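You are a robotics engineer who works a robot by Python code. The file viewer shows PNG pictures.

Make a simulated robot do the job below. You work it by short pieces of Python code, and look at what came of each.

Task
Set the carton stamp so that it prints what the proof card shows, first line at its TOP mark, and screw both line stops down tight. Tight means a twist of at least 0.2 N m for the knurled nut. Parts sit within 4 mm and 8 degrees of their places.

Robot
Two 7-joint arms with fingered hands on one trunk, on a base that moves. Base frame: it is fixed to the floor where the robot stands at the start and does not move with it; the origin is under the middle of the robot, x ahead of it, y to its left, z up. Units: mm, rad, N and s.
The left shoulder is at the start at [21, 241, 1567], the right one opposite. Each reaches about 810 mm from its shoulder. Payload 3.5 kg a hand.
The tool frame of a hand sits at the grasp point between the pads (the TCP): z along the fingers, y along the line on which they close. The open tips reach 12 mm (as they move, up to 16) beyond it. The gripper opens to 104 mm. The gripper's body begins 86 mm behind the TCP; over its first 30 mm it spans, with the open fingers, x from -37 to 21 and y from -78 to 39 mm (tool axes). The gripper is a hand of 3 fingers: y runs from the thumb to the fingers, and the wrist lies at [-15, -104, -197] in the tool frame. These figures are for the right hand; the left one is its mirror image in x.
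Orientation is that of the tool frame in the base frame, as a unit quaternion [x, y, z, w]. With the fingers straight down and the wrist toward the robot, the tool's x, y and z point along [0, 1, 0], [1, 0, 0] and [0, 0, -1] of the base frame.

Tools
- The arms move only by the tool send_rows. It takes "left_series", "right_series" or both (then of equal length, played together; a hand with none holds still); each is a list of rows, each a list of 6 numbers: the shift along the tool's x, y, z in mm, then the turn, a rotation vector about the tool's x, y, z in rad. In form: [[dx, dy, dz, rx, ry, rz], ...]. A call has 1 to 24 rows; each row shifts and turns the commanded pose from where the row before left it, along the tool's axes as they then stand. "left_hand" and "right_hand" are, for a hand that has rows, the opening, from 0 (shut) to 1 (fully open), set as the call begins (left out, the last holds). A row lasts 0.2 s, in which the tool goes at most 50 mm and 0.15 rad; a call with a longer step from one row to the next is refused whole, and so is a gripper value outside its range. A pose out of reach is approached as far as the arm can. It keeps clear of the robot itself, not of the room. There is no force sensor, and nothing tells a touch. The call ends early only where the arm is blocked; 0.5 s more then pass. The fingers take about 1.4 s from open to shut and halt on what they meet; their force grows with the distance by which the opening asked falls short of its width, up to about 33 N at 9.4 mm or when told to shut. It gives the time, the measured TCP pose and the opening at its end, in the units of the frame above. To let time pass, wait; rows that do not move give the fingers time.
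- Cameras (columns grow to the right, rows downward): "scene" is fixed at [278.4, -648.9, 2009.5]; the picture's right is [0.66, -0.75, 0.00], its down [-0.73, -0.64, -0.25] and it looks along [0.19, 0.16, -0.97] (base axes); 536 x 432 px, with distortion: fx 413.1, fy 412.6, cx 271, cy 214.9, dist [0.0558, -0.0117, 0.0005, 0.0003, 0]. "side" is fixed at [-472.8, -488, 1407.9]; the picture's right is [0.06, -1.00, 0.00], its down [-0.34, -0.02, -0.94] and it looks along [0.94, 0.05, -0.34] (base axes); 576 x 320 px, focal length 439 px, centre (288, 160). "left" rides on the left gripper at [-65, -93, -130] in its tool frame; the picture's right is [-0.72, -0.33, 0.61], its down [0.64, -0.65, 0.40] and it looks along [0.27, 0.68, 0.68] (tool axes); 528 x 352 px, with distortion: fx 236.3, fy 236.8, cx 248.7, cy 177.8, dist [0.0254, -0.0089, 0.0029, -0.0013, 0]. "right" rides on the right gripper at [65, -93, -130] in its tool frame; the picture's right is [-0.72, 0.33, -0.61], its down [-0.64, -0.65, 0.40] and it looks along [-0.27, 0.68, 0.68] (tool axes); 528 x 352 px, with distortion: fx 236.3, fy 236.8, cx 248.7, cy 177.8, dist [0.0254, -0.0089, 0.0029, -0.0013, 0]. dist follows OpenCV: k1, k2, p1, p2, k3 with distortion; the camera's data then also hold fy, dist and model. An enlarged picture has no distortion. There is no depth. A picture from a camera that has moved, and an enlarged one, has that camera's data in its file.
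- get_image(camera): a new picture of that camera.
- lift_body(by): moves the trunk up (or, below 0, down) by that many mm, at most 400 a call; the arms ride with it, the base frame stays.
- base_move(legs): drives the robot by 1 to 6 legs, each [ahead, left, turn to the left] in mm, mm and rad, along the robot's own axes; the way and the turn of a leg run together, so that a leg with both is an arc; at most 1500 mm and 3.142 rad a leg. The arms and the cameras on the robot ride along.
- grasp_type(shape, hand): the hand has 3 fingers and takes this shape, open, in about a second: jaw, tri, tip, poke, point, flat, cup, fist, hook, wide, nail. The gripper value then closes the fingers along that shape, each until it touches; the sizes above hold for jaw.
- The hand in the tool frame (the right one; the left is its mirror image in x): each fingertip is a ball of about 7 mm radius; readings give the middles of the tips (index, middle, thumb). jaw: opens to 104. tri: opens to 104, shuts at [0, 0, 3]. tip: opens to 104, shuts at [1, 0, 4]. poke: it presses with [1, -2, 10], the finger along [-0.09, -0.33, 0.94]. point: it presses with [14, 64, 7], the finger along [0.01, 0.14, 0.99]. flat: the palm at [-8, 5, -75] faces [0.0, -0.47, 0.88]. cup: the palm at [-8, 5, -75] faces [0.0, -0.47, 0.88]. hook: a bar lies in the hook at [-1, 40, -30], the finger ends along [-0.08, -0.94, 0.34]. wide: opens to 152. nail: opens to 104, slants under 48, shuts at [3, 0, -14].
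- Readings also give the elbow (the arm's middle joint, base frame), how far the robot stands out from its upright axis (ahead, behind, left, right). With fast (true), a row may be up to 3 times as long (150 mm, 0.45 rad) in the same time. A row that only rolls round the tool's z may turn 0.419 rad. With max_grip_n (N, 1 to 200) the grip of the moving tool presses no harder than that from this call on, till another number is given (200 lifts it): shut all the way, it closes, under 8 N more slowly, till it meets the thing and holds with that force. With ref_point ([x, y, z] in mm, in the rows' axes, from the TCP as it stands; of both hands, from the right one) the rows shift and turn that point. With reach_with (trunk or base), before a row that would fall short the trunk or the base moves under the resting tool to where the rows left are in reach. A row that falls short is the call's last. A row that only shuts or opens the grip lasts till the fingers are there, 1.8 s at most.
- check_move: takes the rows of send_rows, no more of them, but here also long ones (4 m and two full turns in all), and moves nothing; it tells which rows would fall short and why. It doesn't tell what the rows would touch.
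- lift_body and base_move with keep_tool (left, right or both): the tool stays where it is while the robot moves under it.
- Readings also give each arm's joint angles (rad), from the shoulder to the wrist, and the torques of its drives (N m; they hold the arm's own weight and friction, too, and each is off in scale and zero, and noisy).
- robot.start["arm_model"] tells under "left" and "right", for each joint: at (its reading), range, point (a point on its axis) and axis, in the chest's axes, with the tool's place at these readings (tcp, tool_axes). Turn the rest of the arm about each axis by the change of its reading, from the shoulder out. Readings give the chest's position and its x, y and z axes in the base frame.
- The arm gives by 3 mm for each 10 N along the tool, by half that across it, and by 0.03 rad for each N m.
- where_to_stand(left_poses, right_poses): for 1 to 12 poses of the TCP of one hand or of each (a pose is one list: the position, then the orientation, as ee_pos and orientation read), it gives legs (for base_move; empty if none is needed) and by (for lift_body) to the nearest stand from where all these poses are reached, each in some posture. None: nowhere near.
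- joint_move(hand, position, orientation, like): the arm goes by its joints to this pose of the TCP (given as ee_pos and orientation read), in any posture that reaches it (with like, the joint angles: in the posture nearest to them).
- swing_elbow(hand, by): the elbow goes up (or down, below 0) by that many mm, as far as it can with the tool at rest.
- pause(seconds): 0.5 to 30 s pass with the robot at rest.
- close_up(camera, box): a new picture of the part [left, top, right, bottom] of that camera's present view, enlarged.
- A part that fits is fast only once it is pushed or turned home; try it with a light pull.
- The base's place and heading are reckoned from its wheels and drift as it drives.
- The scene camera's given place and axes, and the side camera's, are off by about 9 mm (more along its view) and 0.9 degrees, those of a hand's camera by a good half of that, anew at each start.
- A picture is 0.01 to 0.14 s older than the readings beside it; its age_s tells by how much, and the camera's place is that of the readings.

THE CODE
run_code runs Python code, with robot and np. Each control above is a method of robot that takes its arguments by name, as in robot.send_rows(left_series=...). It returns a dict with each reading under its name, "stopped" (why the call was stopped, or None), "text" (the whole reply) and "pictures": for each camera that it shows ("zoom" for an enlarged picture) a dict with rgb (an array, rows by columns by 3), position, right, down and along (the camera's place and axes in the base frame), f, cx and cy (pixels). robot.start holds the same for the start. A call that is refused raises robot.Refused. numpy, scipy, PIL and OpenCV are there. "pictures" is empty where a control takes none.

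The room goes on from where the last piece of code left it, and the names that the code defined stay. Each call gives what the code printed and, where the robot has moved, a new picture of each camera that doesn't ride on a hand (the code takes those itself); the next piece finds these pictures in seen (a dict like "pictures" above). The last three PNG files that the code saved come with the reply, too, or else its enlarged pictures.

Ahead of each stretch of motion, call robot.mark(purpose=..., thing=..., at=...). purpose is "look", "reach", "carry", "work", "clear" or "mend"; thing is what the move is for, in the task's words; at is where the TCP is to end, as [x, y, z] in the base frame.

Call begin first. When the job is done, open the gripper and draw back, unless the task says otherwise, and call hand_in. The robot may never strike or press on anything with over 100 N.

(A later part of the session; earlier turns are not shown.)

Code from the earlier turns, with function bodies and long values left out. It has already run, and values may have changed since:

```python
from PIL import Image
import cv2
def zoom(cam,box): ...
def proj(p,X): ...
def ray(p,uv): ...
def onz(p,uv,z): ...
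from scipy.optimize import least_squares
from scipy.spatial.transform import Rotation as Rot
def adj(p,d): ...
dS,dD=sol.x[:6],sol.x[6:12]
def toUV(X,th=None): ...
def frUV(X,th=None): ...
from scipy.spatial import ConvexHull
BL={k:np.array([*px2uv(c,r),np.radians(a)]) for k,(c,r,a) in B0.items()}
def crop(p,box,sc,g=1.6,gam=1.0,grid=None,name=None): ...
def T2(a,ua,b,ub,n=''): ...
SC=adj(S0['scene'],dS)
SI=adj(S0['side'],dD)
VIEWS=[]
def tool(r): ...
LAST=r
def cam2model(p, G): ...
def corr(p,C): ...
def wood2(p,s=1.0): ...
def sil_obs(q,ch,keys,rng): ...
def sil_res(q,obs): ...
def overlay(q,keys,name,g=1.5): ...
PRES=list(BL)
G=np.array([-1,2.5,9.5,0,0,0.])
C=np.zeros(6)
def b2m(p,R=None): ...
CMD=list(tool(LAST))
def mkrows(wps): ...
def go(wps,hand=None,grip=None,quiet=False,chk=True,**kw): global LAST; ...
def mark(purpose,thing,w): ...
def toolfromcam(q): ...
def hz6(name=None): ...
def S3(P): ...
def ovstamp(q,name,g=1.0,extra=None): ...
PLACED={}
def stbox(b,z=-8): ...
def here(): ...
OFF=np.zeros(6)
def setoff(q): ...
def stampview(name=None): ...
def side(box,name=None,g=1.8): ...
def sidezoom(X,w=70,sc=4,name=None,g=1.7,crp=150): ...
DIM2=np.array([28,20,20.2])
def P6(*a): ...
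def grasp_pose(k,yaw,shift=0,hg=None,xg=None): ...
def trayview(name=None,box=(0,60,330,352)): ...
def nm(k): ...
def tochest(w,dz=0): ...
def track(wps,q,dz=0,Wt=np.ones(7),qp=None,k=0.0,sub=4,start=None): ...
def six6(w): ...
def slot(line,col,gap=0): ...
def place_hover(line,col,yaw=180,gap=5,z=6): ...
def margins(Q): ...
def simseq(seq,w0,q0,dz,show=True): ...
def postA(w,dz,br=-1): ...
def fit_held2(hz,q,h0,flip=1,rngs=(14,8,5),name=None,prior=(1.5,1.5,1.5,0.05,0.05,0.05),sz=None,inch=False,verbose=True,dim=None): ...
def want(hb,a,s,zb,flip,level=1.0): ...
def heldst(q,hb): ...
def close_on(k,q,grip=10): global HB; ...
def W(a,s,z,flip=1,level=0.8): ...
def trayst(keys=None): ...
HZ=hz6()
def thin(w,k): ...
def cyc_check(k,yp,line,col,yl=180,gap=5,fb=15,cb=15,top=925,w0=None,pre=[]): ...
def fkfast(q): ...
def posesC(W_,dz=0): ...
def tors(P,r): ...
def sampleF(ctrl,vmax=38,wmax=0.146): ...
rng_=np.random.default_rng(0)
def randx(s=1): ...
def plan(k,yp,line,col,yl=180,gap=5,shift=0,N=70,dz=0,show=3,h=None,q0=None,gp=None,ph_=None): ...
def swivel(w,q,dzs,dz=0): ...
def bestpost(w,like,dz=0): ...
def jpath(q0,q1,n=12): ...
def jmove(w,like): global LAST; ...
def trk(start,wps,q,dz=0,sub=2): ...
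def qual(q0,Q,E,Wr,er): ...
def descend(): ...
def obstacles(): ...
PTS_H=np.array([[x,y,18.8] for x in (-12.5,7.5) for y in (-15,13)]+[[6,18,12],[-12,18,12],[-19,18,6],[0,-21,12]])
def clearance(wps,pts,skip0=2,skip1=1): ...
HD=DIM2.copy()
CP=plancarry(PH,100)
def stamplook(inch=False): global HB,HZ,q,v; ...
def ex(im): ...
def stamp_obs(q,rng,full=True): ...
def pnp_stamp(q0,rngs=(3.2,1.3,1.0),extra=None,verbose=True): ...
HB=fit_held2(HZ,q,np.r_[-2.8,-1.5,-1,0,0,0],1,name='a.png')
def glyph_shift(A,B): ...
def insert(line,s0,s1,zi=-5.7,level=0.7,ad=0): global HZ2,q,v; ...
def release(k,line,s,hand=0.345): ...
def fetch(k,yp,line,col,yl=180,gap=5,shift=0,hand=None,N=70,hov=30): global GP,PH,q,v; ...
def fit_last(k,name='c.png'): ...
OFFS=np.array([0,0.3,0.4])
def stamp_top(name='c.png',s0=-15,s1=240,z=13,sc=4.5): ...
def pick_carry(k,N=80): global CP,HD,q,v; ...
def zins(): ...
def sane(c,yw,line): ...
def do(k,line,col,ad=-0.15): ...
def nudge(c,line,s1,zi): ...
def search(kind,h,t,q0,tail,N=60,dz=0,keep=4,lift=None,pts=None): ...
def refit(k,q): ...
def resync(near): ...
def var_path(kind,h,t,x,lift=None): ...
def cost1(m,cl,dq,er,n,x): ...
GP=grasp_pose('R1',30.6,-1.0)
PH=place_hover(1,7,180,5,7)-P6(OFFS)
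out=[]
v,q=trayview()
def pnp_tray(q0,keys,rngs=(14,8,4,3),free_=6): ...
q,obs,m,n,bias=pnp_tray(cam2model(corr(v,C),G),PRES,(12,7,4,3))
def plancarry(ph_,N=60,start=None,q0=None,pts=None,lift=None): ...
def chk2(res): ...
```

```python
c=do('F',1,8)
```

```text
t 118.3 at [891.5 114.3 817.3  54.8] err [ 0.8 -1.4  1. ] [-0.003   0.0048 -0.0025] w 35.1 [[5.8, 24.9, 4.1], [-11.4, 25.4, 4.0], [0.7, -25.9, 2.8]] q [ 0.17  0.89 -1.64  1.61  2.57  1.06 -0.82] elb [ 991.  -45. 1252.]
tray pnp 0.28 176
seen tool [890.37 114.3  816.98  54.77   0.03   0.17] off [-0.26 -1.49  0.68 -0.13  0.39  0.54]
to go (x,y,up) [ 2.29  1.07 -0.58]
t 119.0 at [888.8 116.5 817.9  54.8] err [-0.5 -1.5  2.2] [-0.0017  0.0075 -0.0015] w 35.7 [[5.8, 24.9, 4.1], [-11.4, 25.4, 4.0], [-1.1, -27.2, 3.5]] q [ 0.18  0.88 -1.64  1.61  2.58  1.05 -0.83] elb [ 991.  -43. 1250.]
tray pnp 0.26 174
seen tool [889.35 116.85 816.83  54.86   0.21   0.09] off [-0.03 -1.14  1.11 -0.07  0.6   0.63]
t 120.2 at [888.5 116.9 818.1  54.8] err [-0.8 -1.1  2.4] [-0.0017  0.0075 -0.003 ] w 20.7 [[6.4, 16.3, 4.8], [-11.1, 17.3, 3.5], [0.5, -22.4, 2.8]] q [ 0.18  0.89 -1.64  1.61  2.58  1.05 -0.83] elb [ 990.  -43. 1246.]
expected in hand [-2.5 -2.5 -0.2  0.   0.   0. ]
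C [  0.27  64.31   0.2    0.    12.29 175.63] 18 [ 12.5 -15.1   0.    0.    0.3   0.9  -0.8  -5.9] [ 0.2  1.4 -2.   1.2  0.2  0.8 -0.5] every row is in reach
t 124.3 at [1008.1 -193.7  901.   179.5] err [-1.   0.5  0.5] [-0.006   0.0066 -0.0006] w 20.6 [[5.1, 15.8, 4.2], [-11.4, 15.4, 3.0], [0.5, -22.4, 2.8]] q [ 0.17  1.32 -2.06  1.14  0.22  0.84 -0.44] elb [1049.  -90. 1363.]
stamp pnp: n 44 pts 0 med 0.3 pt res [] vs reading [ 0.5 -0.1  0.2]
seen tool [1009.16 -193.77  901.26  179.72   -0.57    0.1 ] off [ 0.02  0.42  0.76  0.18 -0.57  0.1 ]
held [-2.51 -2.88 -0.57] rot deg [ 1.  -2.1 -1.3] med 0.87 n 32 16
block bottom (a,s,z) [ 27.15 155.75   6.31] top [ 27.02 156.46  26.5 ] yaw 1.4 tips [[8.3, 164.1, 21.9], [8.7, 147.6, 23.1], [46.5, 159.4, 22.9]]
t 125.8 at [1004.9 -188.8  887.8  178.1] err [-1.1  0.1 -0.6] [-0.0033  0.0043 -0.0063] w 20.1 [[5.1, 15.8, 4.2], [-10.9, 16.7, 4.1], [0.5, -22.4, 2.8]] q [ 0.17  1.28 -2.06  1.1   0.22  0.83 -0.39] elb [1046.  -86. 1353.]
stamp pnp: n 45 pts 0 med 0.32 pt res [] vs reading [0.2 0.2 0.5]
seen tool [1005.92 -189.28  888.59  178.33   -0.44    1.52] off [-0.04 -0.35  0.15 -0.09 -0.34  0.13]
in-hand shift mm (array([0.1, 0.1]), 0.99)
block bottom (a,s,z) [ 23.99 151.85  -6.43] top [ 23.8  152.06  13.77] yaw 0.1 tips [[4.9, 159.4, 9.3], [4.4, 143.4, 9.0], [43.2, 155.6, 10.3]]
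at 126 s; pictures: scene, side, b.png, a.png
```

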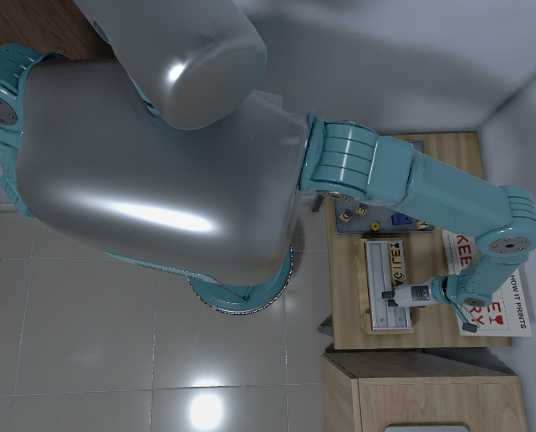

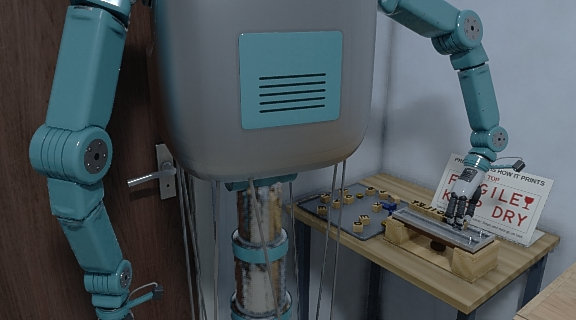

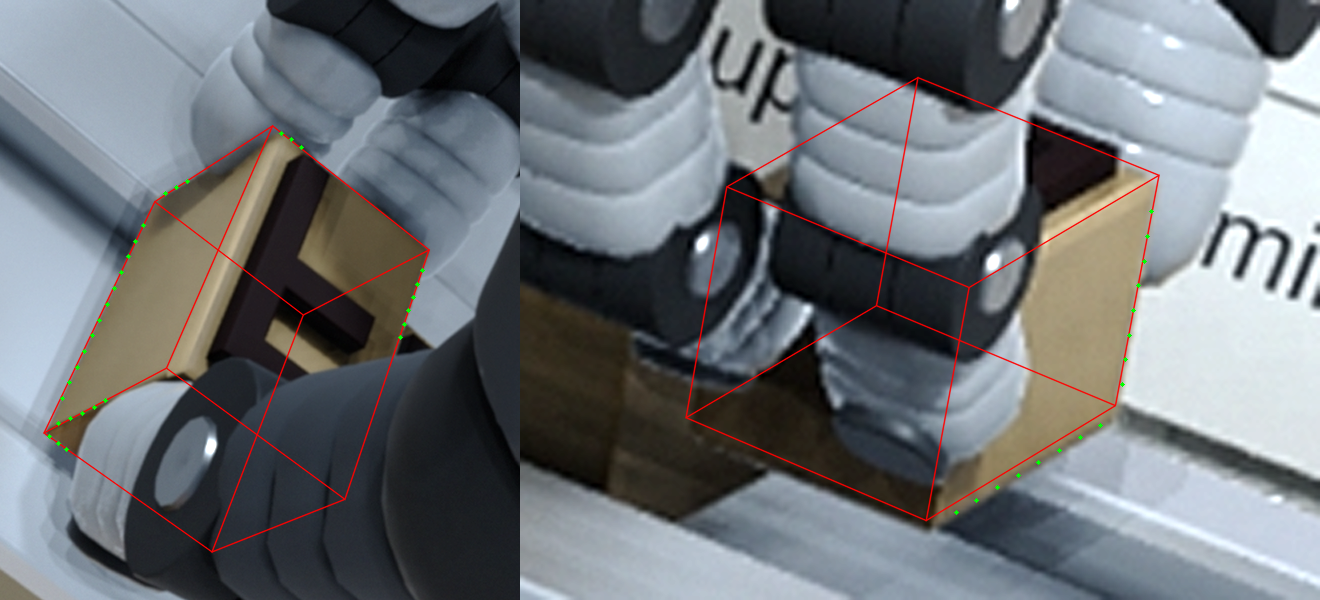

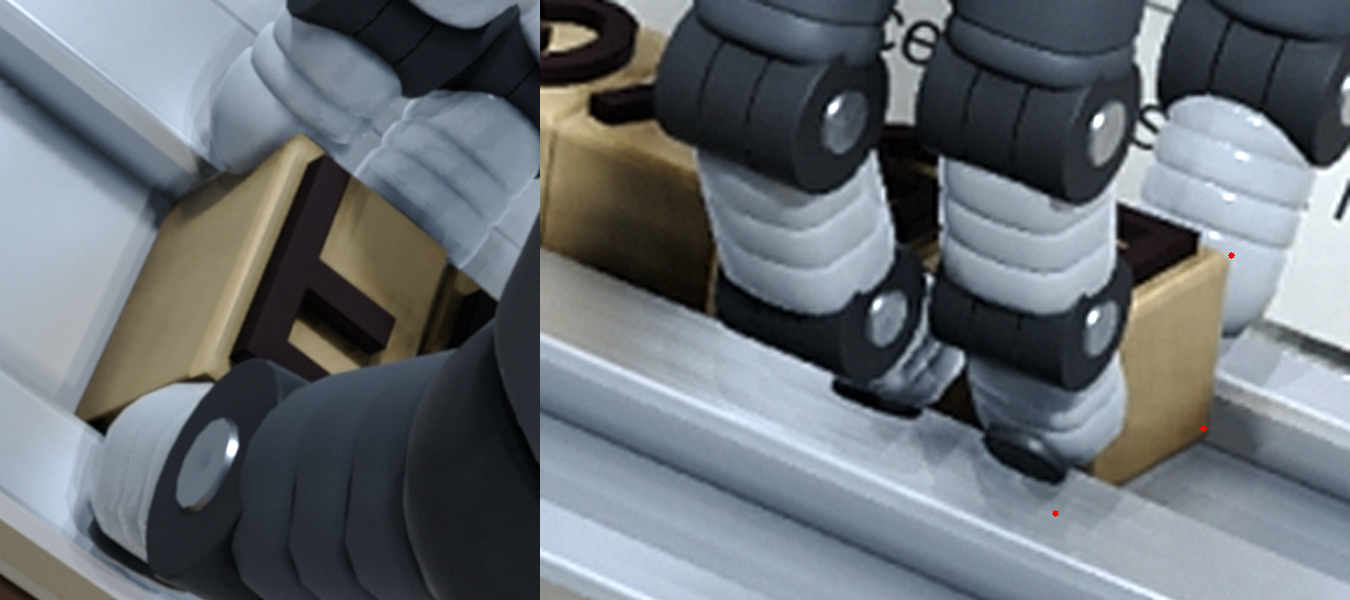

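```python
go([here()+P6(0,1.5,0)],chk=False)
v,q=stampview();setoff(q);print('in-hand shift mm',glyph_shift(HZ,hz6()));c,t,yw=heldst(q,HB)
release('F',1,151.0)
SEQ2=[('Y',192.3),('R2',5.9),('D',-46.2),('blank',248.1),('P',-39.2),('E2',-32.4),('E3',-31),('K',188.2)]
for dz in (-90,-120):
    print('dz',dz)
    gp=grasp_pose('Y',192.3);f=search('fetch',here(),gp+P6(0,0,30-dz),np.array(LAST['right_joint angles']),[gp+P6(0,0,-dz)],45)[0]
    print('Y F',np.round(f[1],2),f[4][-1].round(1));qq=f[4][-1];h=None
    for i,(k,yp) in enumerate(SEQ2):
        gp=grasp_pose(k,yp);ph_=place_hover(2,i+1,180,5,7)
        if i>0:
            f=search('fetch',h,gp+P6(0,0,30),qq,[gp],45,dz)[0];qq=f[4][-1];print(k,'F',round(f[0],1),np.round(f[1],2),len(f[3]),qq.round(1))
        c_=search('carry',gp,ph_,qq,[ph_-P6(0,0,13)],45,dz)[0];qq=c_[4][-1];h=ph_-P6(0,0,13);print(k,'C',round(c_[0],1),np.round(c_[1],2),len(c_[3]),qq.round(1))
```

```text
t 126.3 at [1004.7 -187.4  888.9  178.2] err [-1.3  0.1  0.5] [-0.0033  0.0043 -0.0044] w 19.8 [[5.1, 15.8, 4.2], [-10.9, 16.7, 4.1], [0.5, -22.4, 2.8]] q [ 0.18  1.28 -2.06  1.11  0.21  0.83 -0.39] elb [1046.  -88. 1350.]
stamp pnp: n 45 pts 0 med 0.34 pt res [] vs reading [0.2 0.2 0.2]
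seen tool [1006.08 -187.85  888.73  178.24   -0.45    1.57] off [ 0.12 -0.43  0.29 -0.18 -0.35  0.19]
in-hand shift mm (array([0. , 0.1]), 0.99)
block bottom (a,s,z) [ 24.13 150.45  -6.29] top [ 23.95 150.64  13.91] yaw -0.0 tips [[5.1, 157.9, 9.5], [4.5, 141.9, 9.2], [43.4, 154.2, 10.5]]
t 127.7 at [1004.8 -186.8  888.8  178.2] err [-1.2  0.6  0.4] [-0.0033  0.0043 -0.0044] w 36.4 [[6.1, 25.4, 3.9], [-11.3, 24.7, 4.0], [-0.3, -26.0, 2.2]] q [ 0.18  1.28 -2.06  1.11  0.21  0.83 -0.39] elb [1046.  -88. 1350.]
dz -90
Y F [  0.5  190.66   0.24   0.    29.37 250.35] [ 0.6  1.1 -1.9  0.6 -0.5  1.3  0.1]
Y C 0.2 [  0.43 192.97   0.23   0.    23.36 235.78] 9 [ 0.8  1.7 -2.1  1.8 -0.7  0.6  0.5]
R2 F 0.5 [  0.4  164.69   0.13   0.    23.74  23.78] 24 [ 0.9  0.9 -1.9  1.5  0.4 -1.2  2.5]
R2 C 0.5 [  0.35 165.19   0.14   0.    17.35  24.7 ] 24 [ 0.8  1.7 -2.2  1.8 -0.6  0.6  0.4]
D F 4.6 [  0.04  36.95   0.42   0.01  22.71 155.4 ] 31 [-0.2  0.7 -0.7  1.9  0.2 -1.9  2.9]
D C 4.9 [  0.01  49.56   0.16   0.02  14.41 154.09] 30 [-1.1  1.8 -0.6  1.8 -2.9 -0.5  2.7]
blank F 64.5 [  0.01 168.72   0.76   0.6   24.15  95.63] 11 [-1.1  2.6 -0.3  1.6 -2.9 -0.6  3. ]
blank C 65.2 [  0.01 168.78   0.74   0.61  20.79  87.39] 12 [-1.1  1.8 -0.6  1.8 -2.9 -0.5  2.7]
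P F 3.9 [  0.01 158.03   0.21   0.01  17.52  59.12] 29 [ 0.1  0.8 -0.5  1.3  0.3 -1.5  2.3]
P C 4.0 [  0.01 159.67   0.22   0.01  17.29  57.85] 29 [-1.1  1.8 -0.7  1.8 -2.9 -0.5  2.6]
E2 F 4.4 [ 0.01 34.6   0.18  0.01 18.37 24.28] 28 [-0.1  0.2 -0.4  1.7 -0.3 -1.9  2.2]
E2 C 4.4 [ 0.01 34.86  0.21  0.   18.23 24.1 ] 28 [-1.1  1.7 -0.7  1.7 -2.9 -0.6  2.6]
E3 F 3.1 [  0.05  58.09   0.14   0.    18.19 148.61] 28 [-0.3  0.8 -0.7  1.9  0.1 -1.8  2.6]
E3 C 4.0 [  0.01  57.79   0.18   0.    17.84 148.53] 28 [-1.1  1.7 -0.7  1.7 -2.9 -0.6  2.6]
K F 34.2 [  0.01 198.27   0.16   0.32  25.53 171.82] 11 [-1.1  2.1 -0.3  1.7 -2.9 -0.6  3. ]
K C 33.2 [  0.01 197.81   0.2    0.31  21.81 170.05] 12 [-1.1  1.6 -0.8  1.7 -2.9 -0.6  2.5]
dz -120
Y F [  0.5  206.54   0.18   0.    29.99 253.09] [ 0.7  1.2 -1.8  0.8 -0.6  1.2  0.2]
Y C 0.2 [  0.5  208.04   0.21   0.    23.36 235.78] 9 [ 0.8  1.8 -2.1  1.9 -0.8  0.7  0.6]
R2 F 0.5 [  0.39 158.4    0.14   0.    25.68  28.89] 24 [ 1.   1.  -1.9  1.7  0.5 -1.3  2.5]
R2 C 0.6 [  0.41 162.71   0.16   0.    23.67  31.19] 24 [ 0.8  1.8 -2.1  1.9 -0.8  0.7  0.5]
D F 4.6 [  0.01  45.77   0.24   0.01  25.51 155.94] 31 [-0.2  0.8 -0.7  2.1  0.3 -2.   3. ]
D C 6.3 [  0.01  44.92   0.15   0.03  14.28 156.87] 30 [-1.1  1.9 -0.7  1.9 -2.7 -0.6  2.6]
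blank F 63.8 [  0.01 168.77   0.4    0.61  31.1   71.24] 12 [-1.1  2.6 -0.6  1.8 -2.9 -0.4  2.2]
blank C 65.5 [  0.01 168.78   0.76   0.61  20.57  94.81] 12 [-1.1  1.9 -0.8  1.9 -2.7 -0.6  2.6]
P F 1.6 [  0.18 167.28   0.21   0.    18.5   58.67] 29 [ 0.1  0.9 -0.5  1.4  0.4 -1.6  2.3]
P C 0.9 [  0.34 168.75   0.18   0.    14.57  59.03] 30 [ 0.6  1.8 -2.1  1.8 -0.5  0.6  0.1]
E2 F 4.1 [ 0.01 85.75  0.14  0.   26.62 25.94] 29 [ 0.5  0.7 -1.3  1.8  0.6 -1.9  3. ]
E2 C 4.1 [ 0.01 56.85  0.18  0.   14.69 23.39] 29 [ 1.3  2.1 -2.5  1.8 -1.1  0.9  0.5]
E3 F 3.4 [  0.06  68.01   0.21   0.    25.22 150.39] 29 [-0.2  0.9 -0.8  2.   0.2 -1.8  2.8]
E3 C 2.1 [  0.12  59.88   0.17   0.    13.21 147.27] 28 [-0.9  1.8 -1.   1.8 -2.7 -0.6  2.5]
K F 26.3 [  0.01 192.82   0.13   0.24  25.52 171.76] 11 [-1.1  2.1 -0.3  1.7 -2.9 -0.6  3. ]
K C 25.4 [  0.01 191.75   0.14   0.23  21.81 170.05] 12 [-0.8  1.7 -1.2  1.7 -2.8 -0.6  2.4]
at 128 s; pictures: scene, side, 721_zoom.png, 722_zoom.png, 723_zoom.png
```

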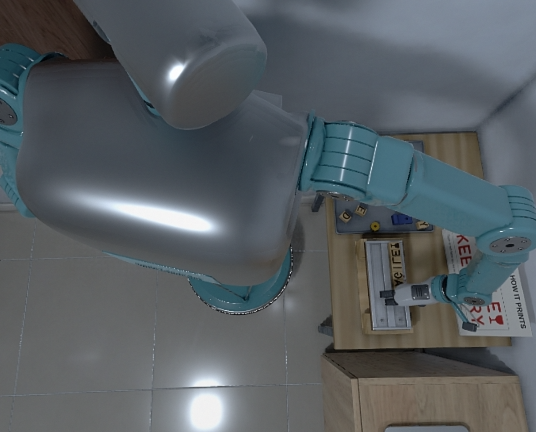

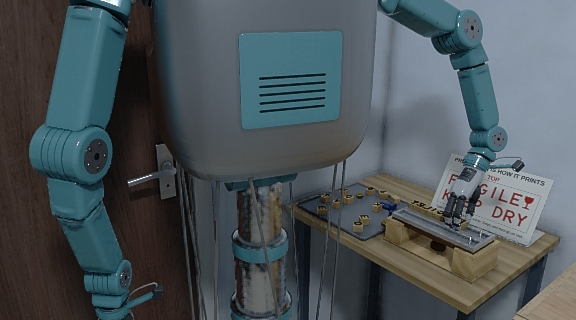

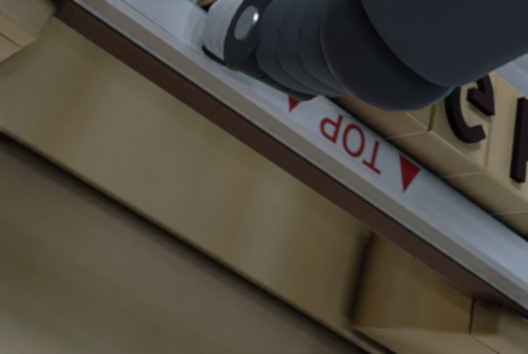

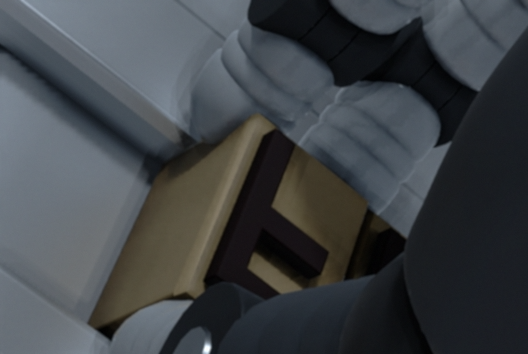

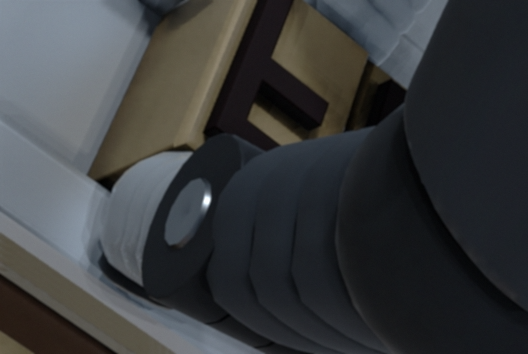

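```python
def trunk(by):
    global LAST
    r=robot.lift_body(by=float(by));LAST=r
    if r['stopped']: print(r['text']);raise RuntimeError
    CMD[0]=CMD[0]+np.array([0,0,by]);p,R=tool(r)
    print('t',r['clock'],'at',b2m(p,R).round(1),'err',toUV(p-CMD[0]).round(1),'chest',r['chest position'],'q',np.round(r['right_joint angles'],2));return r
def goto(tgt,tail,purpose,thing,at,hand=None,N=60,kind='fetch',pts=None,lift=None):
    res=search(kind,here(),tgt,np.array(LAST['right_joint angles']),tail,N,0,5,lift,pts)
    for f in res:
        w=f[3]+tail;w=w if len(w)<=24 else f[3][:2]+thin(f[3][2:],2)+tail
        t=robot.check_move(right_series=mkrows(w))['text'].split('\n')[0]
        print(kind,np.round(f[1],2),len(f[3]),f[2].round(1),f[4][-1].round(1),t[:120])
        if t.startswith('every'):
            mark(purpose,thing,at);return go(f[3],hand=hand,chk=False)
    raise RuntimeError('no path')
def hoverlook(k):
    global v,q
    v,q=trayview();VIEWS.append(v);setoff(q);overlay(crop(q,[200,100,990,870],1.1,1.5),PRES,'b.png',1);print('grasp at',GP.round(1))
    if k in BL: return refit(k,q)
DIP=100
GP=grasp_pose('Y',192.3,hg=20.2,xg=-2.9)
goto(GP+P6(0,0,30+DIP),[GP+P6(0,0,DIP)],'reach',nm('Y'),GP)
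trunk(-DIP)
b=hoverlook('Y');stamp_top();
```

```text
fetch [  0.5  197.38   0.2    0.    29.57 251.69] 10 [15.  -0.   0.   0.2  0.5  0.8 -0.   0. ] [ 0.6  1.1 -1.8  0.7 -0.5  1.3  0.1] every row is in reach
t 130.3 at [1124.    27.9  944.7  192.1] err [ 0.6  2.  -2.3] [-0.0018  0.0088 -0.0039] w 36.4 [[5.6, 24.4, 3.5], [-11.3, 24.7, 4.0], [-0.3, -26.0, 2.2]] q [ 0.7   1.25 -1.8   0.86 -0.64  1.26  0.23] elb [1059.  -23. 1362.]
t 132.2 at [1124.6   25.6  848.2  192.1] err [ 1.2 -0.6  1.2] chest [389.6, -373.5, 1359.3] q [ 0.43  1.29 -1.36  0.92 -0.83  1.29  0.29]
tray pnp 0.23 78
seen tool [1124.29   26.53  846.79  191.82   -0.37   -0.15] off [ 0.96  0.35 -0.21 -0.48 -0.37 -0.15]
grasp at [1123.5   25.9  817.   192.3    0.     0. ]
Y [1122.9   28.7] 13.1 med 0.24 38
  moved [ 0.01 -0.04] 0.8
at 132 s; pictures: scene, side, b.png, c.png
```

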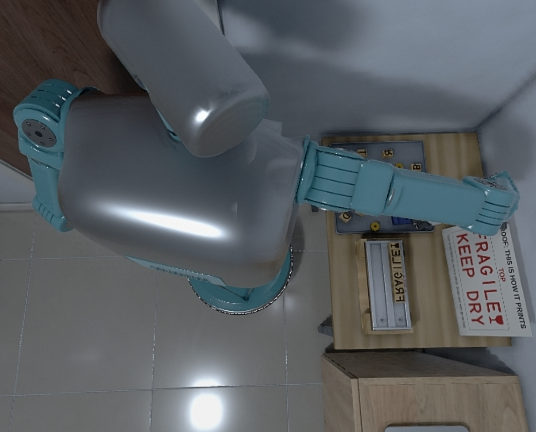

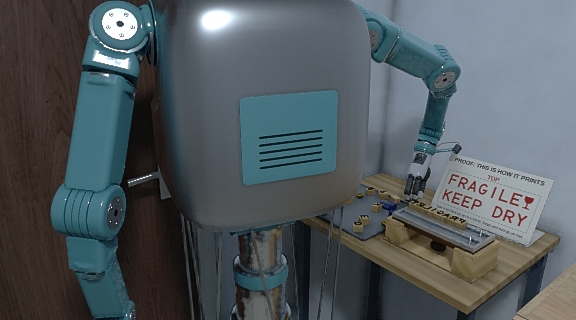

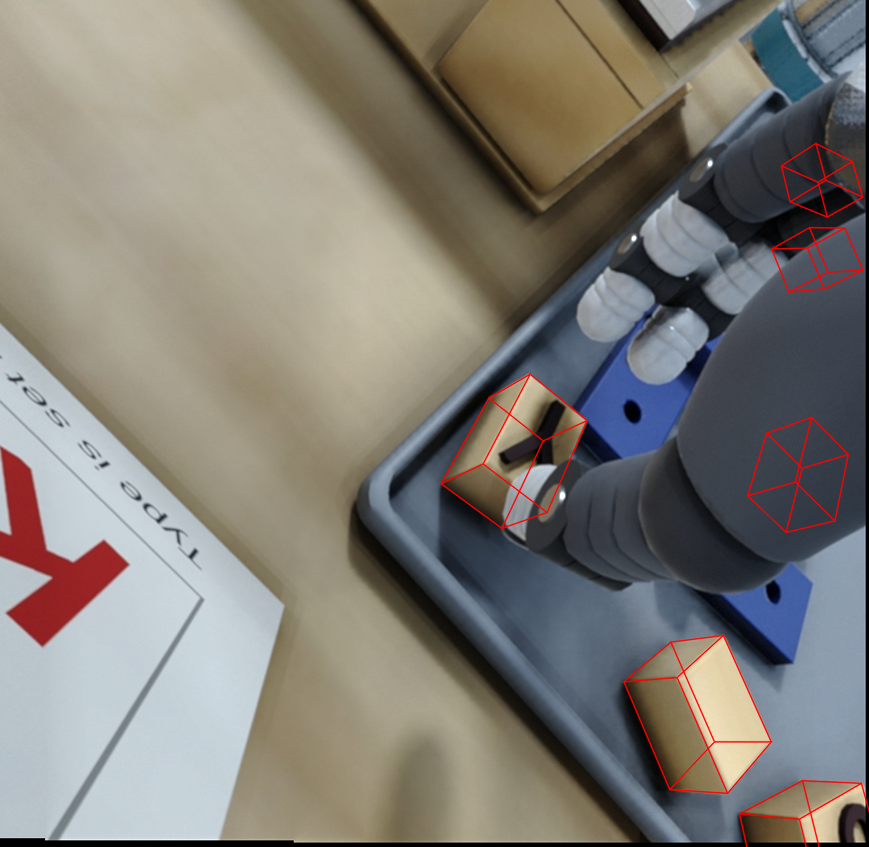

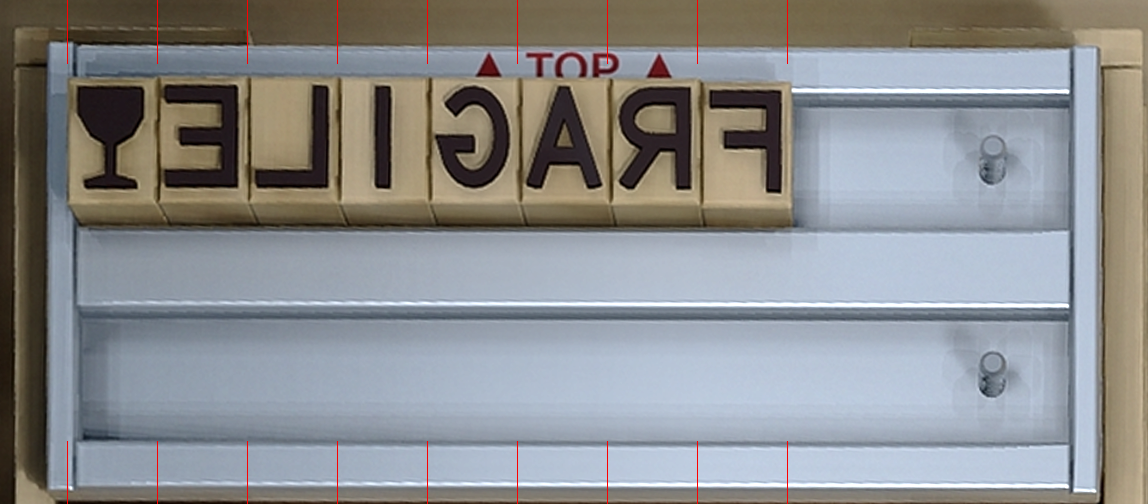

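```python
qc=crop(q,[200,100,990,870],1.1,1.5)
BLc=toUV(onz(qc,(283,604),795.5)[0]);print('card BL',BLc.round(1))
# left edge of the card: plane through camera and the edge
d=ray(qc,(50,838))[0];
TL=T2(SC,(507,215),SI,(452,153),'TL')
sz=side([425,120,505,175]);szc=crop(sz,[0,0,576,320],2,1.7)
pt,Rt=toolfromcam(q);cp=q['position'];print('cam',toUV(cp).round(1))
im=szc['rgb'].copy()
for rr in (15,20,25):
    uv=proj(szc,cp)[0];cv2.circle(im,tuple(uv.astype(int)),int(rr*szc['f']/((cp-szc['position'])@szc['along'])),(255,0,0),1)
for X in (TL,BLc): cv2.circle(im,tuple(proj(szc,frUV(X))[0].astype(int)),4,(0,255,0),-1)
Image.fromarray(im).save('a.png')
n=np.cross(TL-BLc,np.array([1286.8,-282.7,960.5])-TL);n/=np.linalg.norm(n);n*=np.sign(n[2]);print(n,(toUV(cp)-BLc)@n,(toUV(cp)-[0,0,30]-BLc)@n)
print(toUV(np.array([q['right'],q['down'],q['along']]))@n)
```

```text
card BL [1182.4   14.3  795.5]
TL [1282.    15.3  960.5] [1.24 1.24]
cam [1234.5  -15.   972.8]
[-0.85573608 -0.01355949  0.51723486] 47.467396164338574 31.9503504959906
[ 0.7121713  -0.6491346   0.26727572]
at 132 s; pictures: a.png
```

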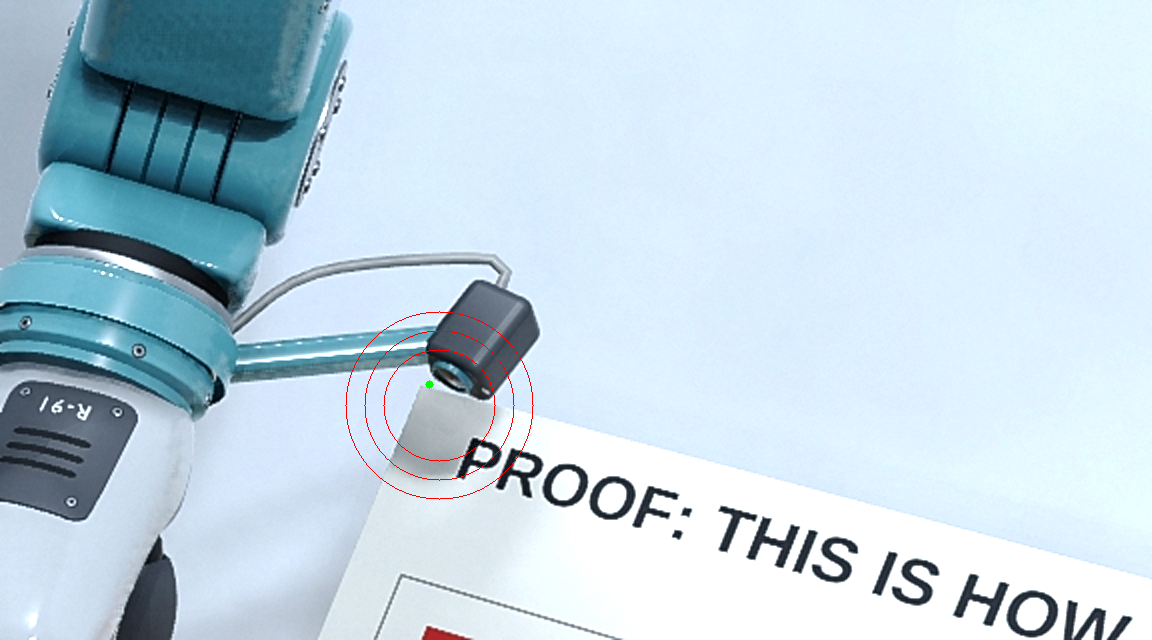

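```python
def pick_dip(k,dip,N=80):
    global q,v,HD,CP
    q,e=descend()
    if abs(e[0])>1.5 or abs(e[2])>1.3:
        r=go([GP-OFF],chk=False);v,q=trayview();setoff(q)
    side([425,120,505,175],'c.png')
    HD=DIM2.copy();close_on(k,q)
    w=LAST['right_grip_width'];assert 18<w<28,w
    mark('carry',nm(k),PH-P6(0,0,13))
    trunk(dip)
    h=here();tail=[PH-P6(0,0,13),PH+P6(0,0,14)];q0=np.array(LAST['right_joint angles']);best=[]
    for i in range(25):
        du=rng_.uniform(-10,30);dy=PH[3]-h[3];f=np.sort(rng_.uniform([0.1,0.6],[0.5,1]))
        p=sampleF([h,P6(0.7*h[0]+0.3*PH[0]+du,0.5*h[1]+0.5*PH[1],940,h[3]+dy*f[0]),P6(PH[0],PH[1]-12,965,h[3]+dy*f[1]),PH],vmax=30)
        Q,E,Wr,er=trk(h,p+tail,q0);ql=qual(q0,Q,E,Wr,er);cl,wall=clearance(p,PTS_H,0)
        best.append((cost1(*ql,len(p),np.r_[15,np.zeros(7)])+0.4*max(0,11-cl)+0.2*max(0,20-wall),ql+(cl,wall),p))
    best.sort(key=lambda o:o[0]);print(np.round(best[0][1],2));r=go(best[0][2])
    out=stamplook();VIEWS.append(v);return out
PH=place_hover(2,1,180,4,8)-P6(OFFS)
c,t,yw=pick_dip('Y',DIP)
```

```text
t 133.2 at [1121.1   25.9  816.8  192.5] err [-1.4  0.3 -0.5] [-0.0008  0.0074 -0.0051] w 36.4 [[5.6, 24.4, 3.5], [-11.3, 24.7, 4.0], [-0.3, -26.0, 2.2]] q [ 0.42  1.18 -1.36  0.76 -0.83  1.3   0.23] elb [1052.  -25. 1232.]
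tray pnp 0.33 61
seen tool [1122.17   26.53  816.5   192.29    0.06    0.01] off [-0.33  0.97 -0.72 -0.49 -0.3  -0.14]
to go (x,y,up) [ 0.88 -1.12  0.5 ]
t 134.4 at [1121.5   25.7  817.1  192.5] err [-1.   0.1 -0.2] [-0.0033  0.0059 -0.0051] w 24.8 [[6.2, 20.0, 4.2], [-11.2, 19.9, 3.6], [0.6, -18.8, 2.6]] q [ 0.42  1.18 -1.36  0.76 -0.83  1.3   0.23] elb [1052.  -25. 1232.]
expected in hand [-2.   0.9 -0.5  0.   0.   0. ]
t 136.2 at [1122.5   25.   916.7  192.5] err [-0.1 -0.3 -0.6] chest [381.3, -377.1, 1459.3] q [ 0.34  1.14 -1.18  0.7  -0.96  1.36  0.26]
[  0.79 206.62   0.27   0.01  19.91 254.01]
t 138.2 at [960.9 -51.4 900.6 179.5] err [-1.1  0.  -1. ] [-0.0056  0.0022 -0.0006] w 24.7 [[6.5, 19.1, 3.8], [-11.4, 18.7, 4.1], [0.6, -18.8, 2.6]] q [-0.1   1.4  -1.26  1.53 -0.63  0.62  0.4 ] elb [1052.  -98. 1382.]
stamp pnp: n 64 pts 0 med 0.16 pt res [] vs reading [-0.5  0.  -0.2]
seen tool [961.27 -50.24 900.41 179.4   -0.25   0.18] off [-0.82  1.16 -1.09 -0.14 -0.25  0.18]
held [-2.53  0.05 -0.9 ] rot deg [ 1.8 -1.9  2.1] med 0.85 n 32 16
block bottom (a,s,z) [-24.37  12.73   5.82] top [-24.94  13.31  26.  ] yaw -2.3 tips [[-44.0, 22.3, 21.4], [-43.6, 4.4, 21.1], [-6.1, 16.5, 22.4]]
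at 138 s; pictures: scene, side, c.png, a.png
```

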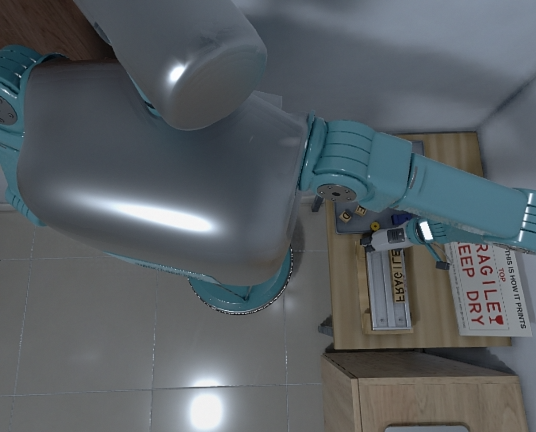

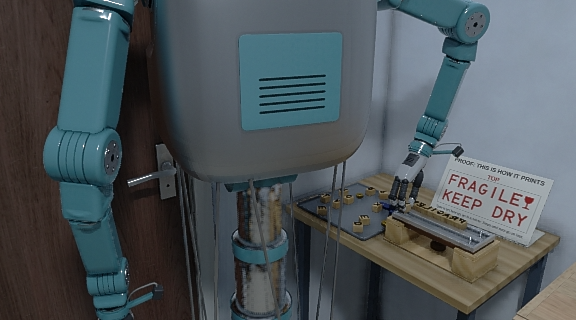

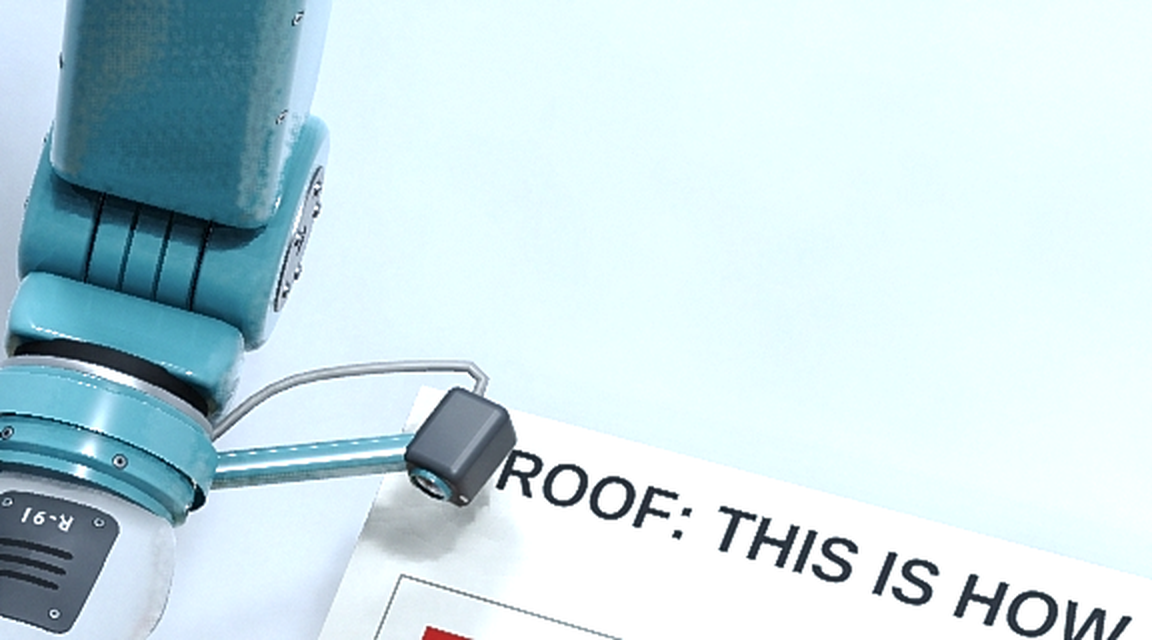

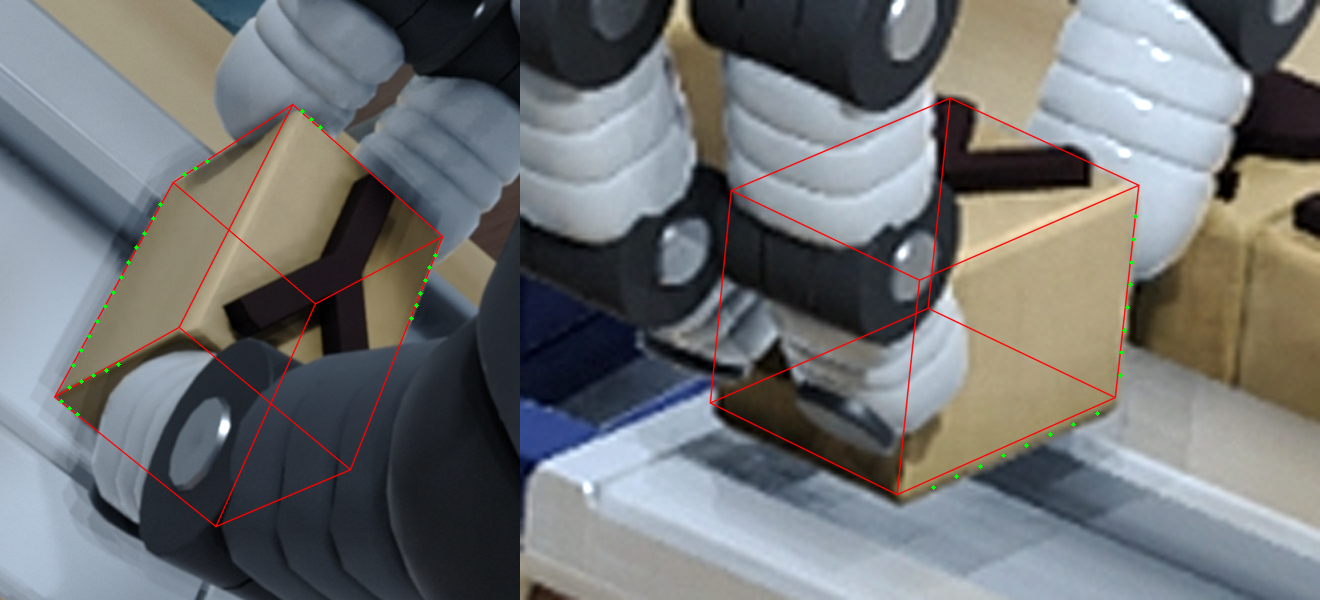

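```python
def occl(q):
    m=np.zeros(q['rgb'].shape[:2],np.uint8)
    for b in PLACED.values():
        P=stbox(b);P=np.r_[P[:4]+[0,0,8],P[4:]+[0,0,1],stbox([b[0],b[1],0])[4:]*0.8+0.2*P[4:].mean(0)+[0,0,2.7]]
        if ((P-q['position'])@q['along']).min()<20: continue
        uv=proj(q,P);cv2.fillConvexPoly(m,uv[ConvexHull(uv).vertices].astype(np.int32),1)
    return cv2.dilate(m,np.ones((5,5),np.uint8))
q=pnp_stamp(cam2model(corr(v,C),G));v['fit']=q;setoff(q);ovstamp(q,'b.png',1.1)
HB=fit_held2(HZ,q,np.r_[-2,0.5,-0.5,0,0,0],1,name='a.png');c,t,yw=heldst(q,HB)
```

```text
stamp pnp: n 69 pts 1 med 0.2 pt res [ 0.  -0.6] vs reading [-0.5 -0.3 -0.2]
seen tool [961.24 -50.55 900.39 179.4   -0.26   0.16] off [-0.84  0.85 -1.11 -0.14 -0.26  0.16]
held [-2.67  0.11 -0.66] rot deg [ 1.4 -1.7  2. ] med 0.83 n 32 16
block bottom (a,s,z) [-24.6   12.96   5.55] top [-25.03  13.48  25.74] yaw -2.2 tips [[-44.1, 22.6, 21.4], [-43.6, 4.7, 21.0], [-6.1, 16.8, 22.4]]
at 138 s; pictures: b.png, a.png
```

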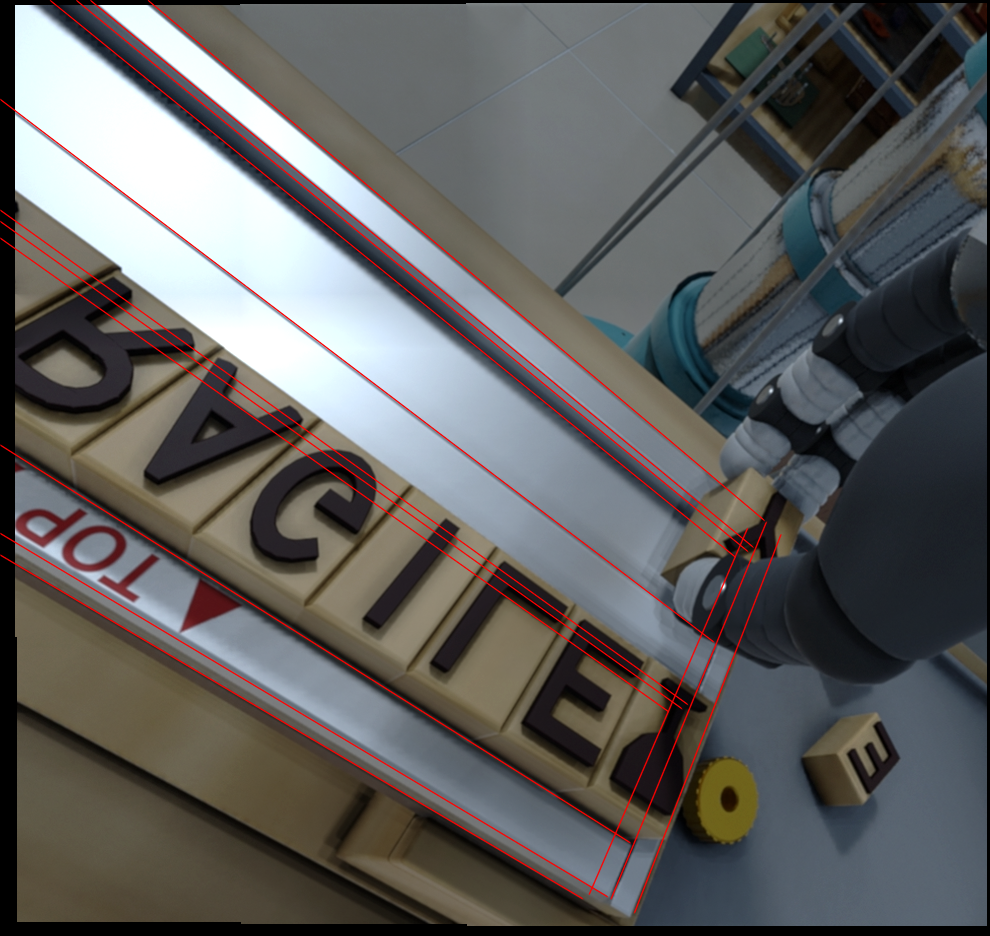

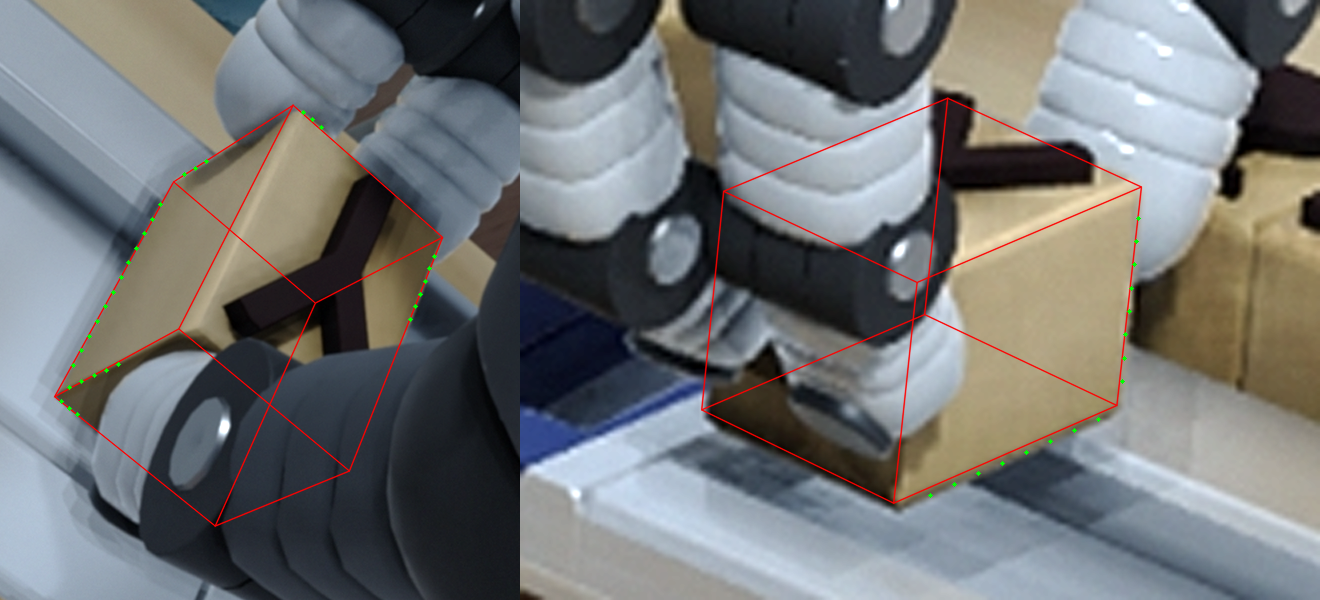

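```python
c=insert(2,13.5,10.3,zins(),ad=0.1)
```

```text
t 139.6 at [963.5 -45.9 890.  180.8] err [ 0.5  2.6 -0.2] [-0.0062  0.0088 -0.0061] w 24.7 [[6.5, 19.1, 3.8], [-11.4, 18.7, 4.1], [0.6, -18.8, 2.6]] q [-0.06  1.35 -1.27  1.46 -0.69  0.68  0.44] elb [1050.  -94. 1365.]
stamp pnp: n 65 pts 1 med 0.14 pt res [ 0.  -0.6] vs reading [-0.6  0.4  0.3]
seen tool [963.02 -47.24 889.62 180.95  -1.34   1.2 ] off [-0.04  1.18 -0.55 -0.24 -0.58  0.2 ]
in-hand shift mm (array([0., 0.]), 0.99)
block bottom (a,s,z) [-23.3    9.99  -5.28] top [-23.34  10.15  14.92] yaw -0.6 tips [[-42.2, 19.9, 11.1], [-42.2, 2.0, 10.4], [-4.4, 13.0, 11.3]]
at 140 s; pictures: scene, side, a.png
```

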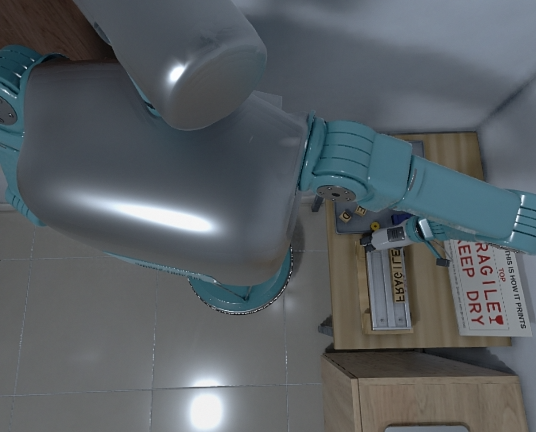

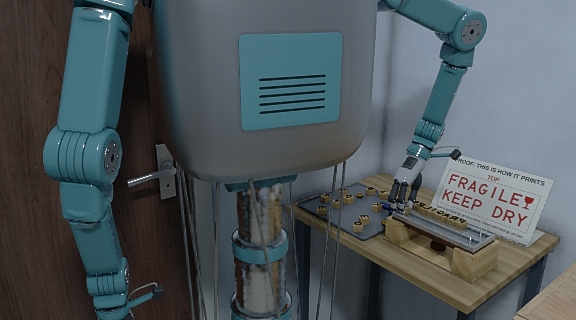

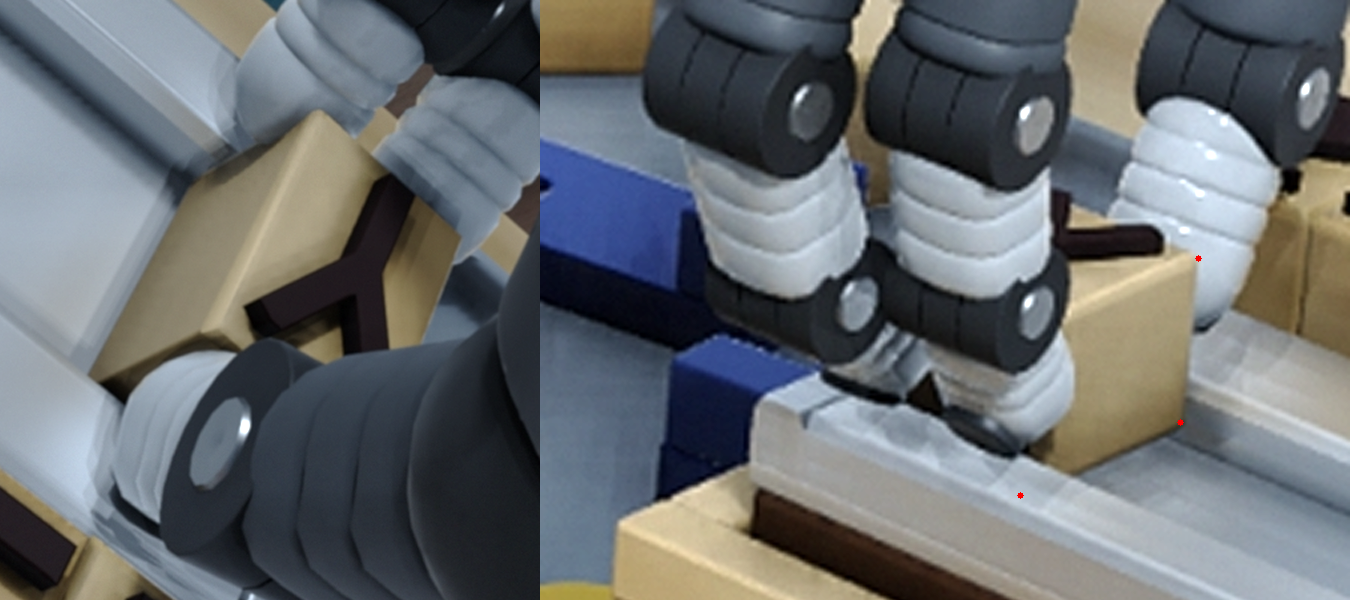

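```python
def release2(k,s):
    t=np.array(LAST['right_fingertips']);half=max(-t[2,1],t[:2,1].max())+3.6
    release(k,2,s,hand=float(np.clip((half-6.7)/52,0.295,0.37)))
release2('Y',10.3)
a=adj(zoom('scene',[450,60,536,140]),dS);ac=crop(a,[0,0,536,432],1.5,2.0,1.5,name='a.png')
b=side([340,20,440,120]);bc=crop(b,[0,0,576,320],1.5,1.7,2.5,name='b.png')
sidezoom(S3([-10,20,8]),crp=150,sc=3,name='c.png');
```

```text
t 140.7 at [963.6 -46.1 890.1 180.8] err [ 0.5  2.3 -0.1] [-0.0062  0.0088 -0.0061] w 30.8 [[5.8, 23.1, 3.8], [-11.2, 22.7, 3.5], [0.1, -23.2, 2.9]] q [-0.06  1.35 -1.27  1.46 -0.69  0.68  0.44] elb [1050.  -94. 1365.]
at 141 s; pictures: scene, side, a.png, b.png, c.png
```

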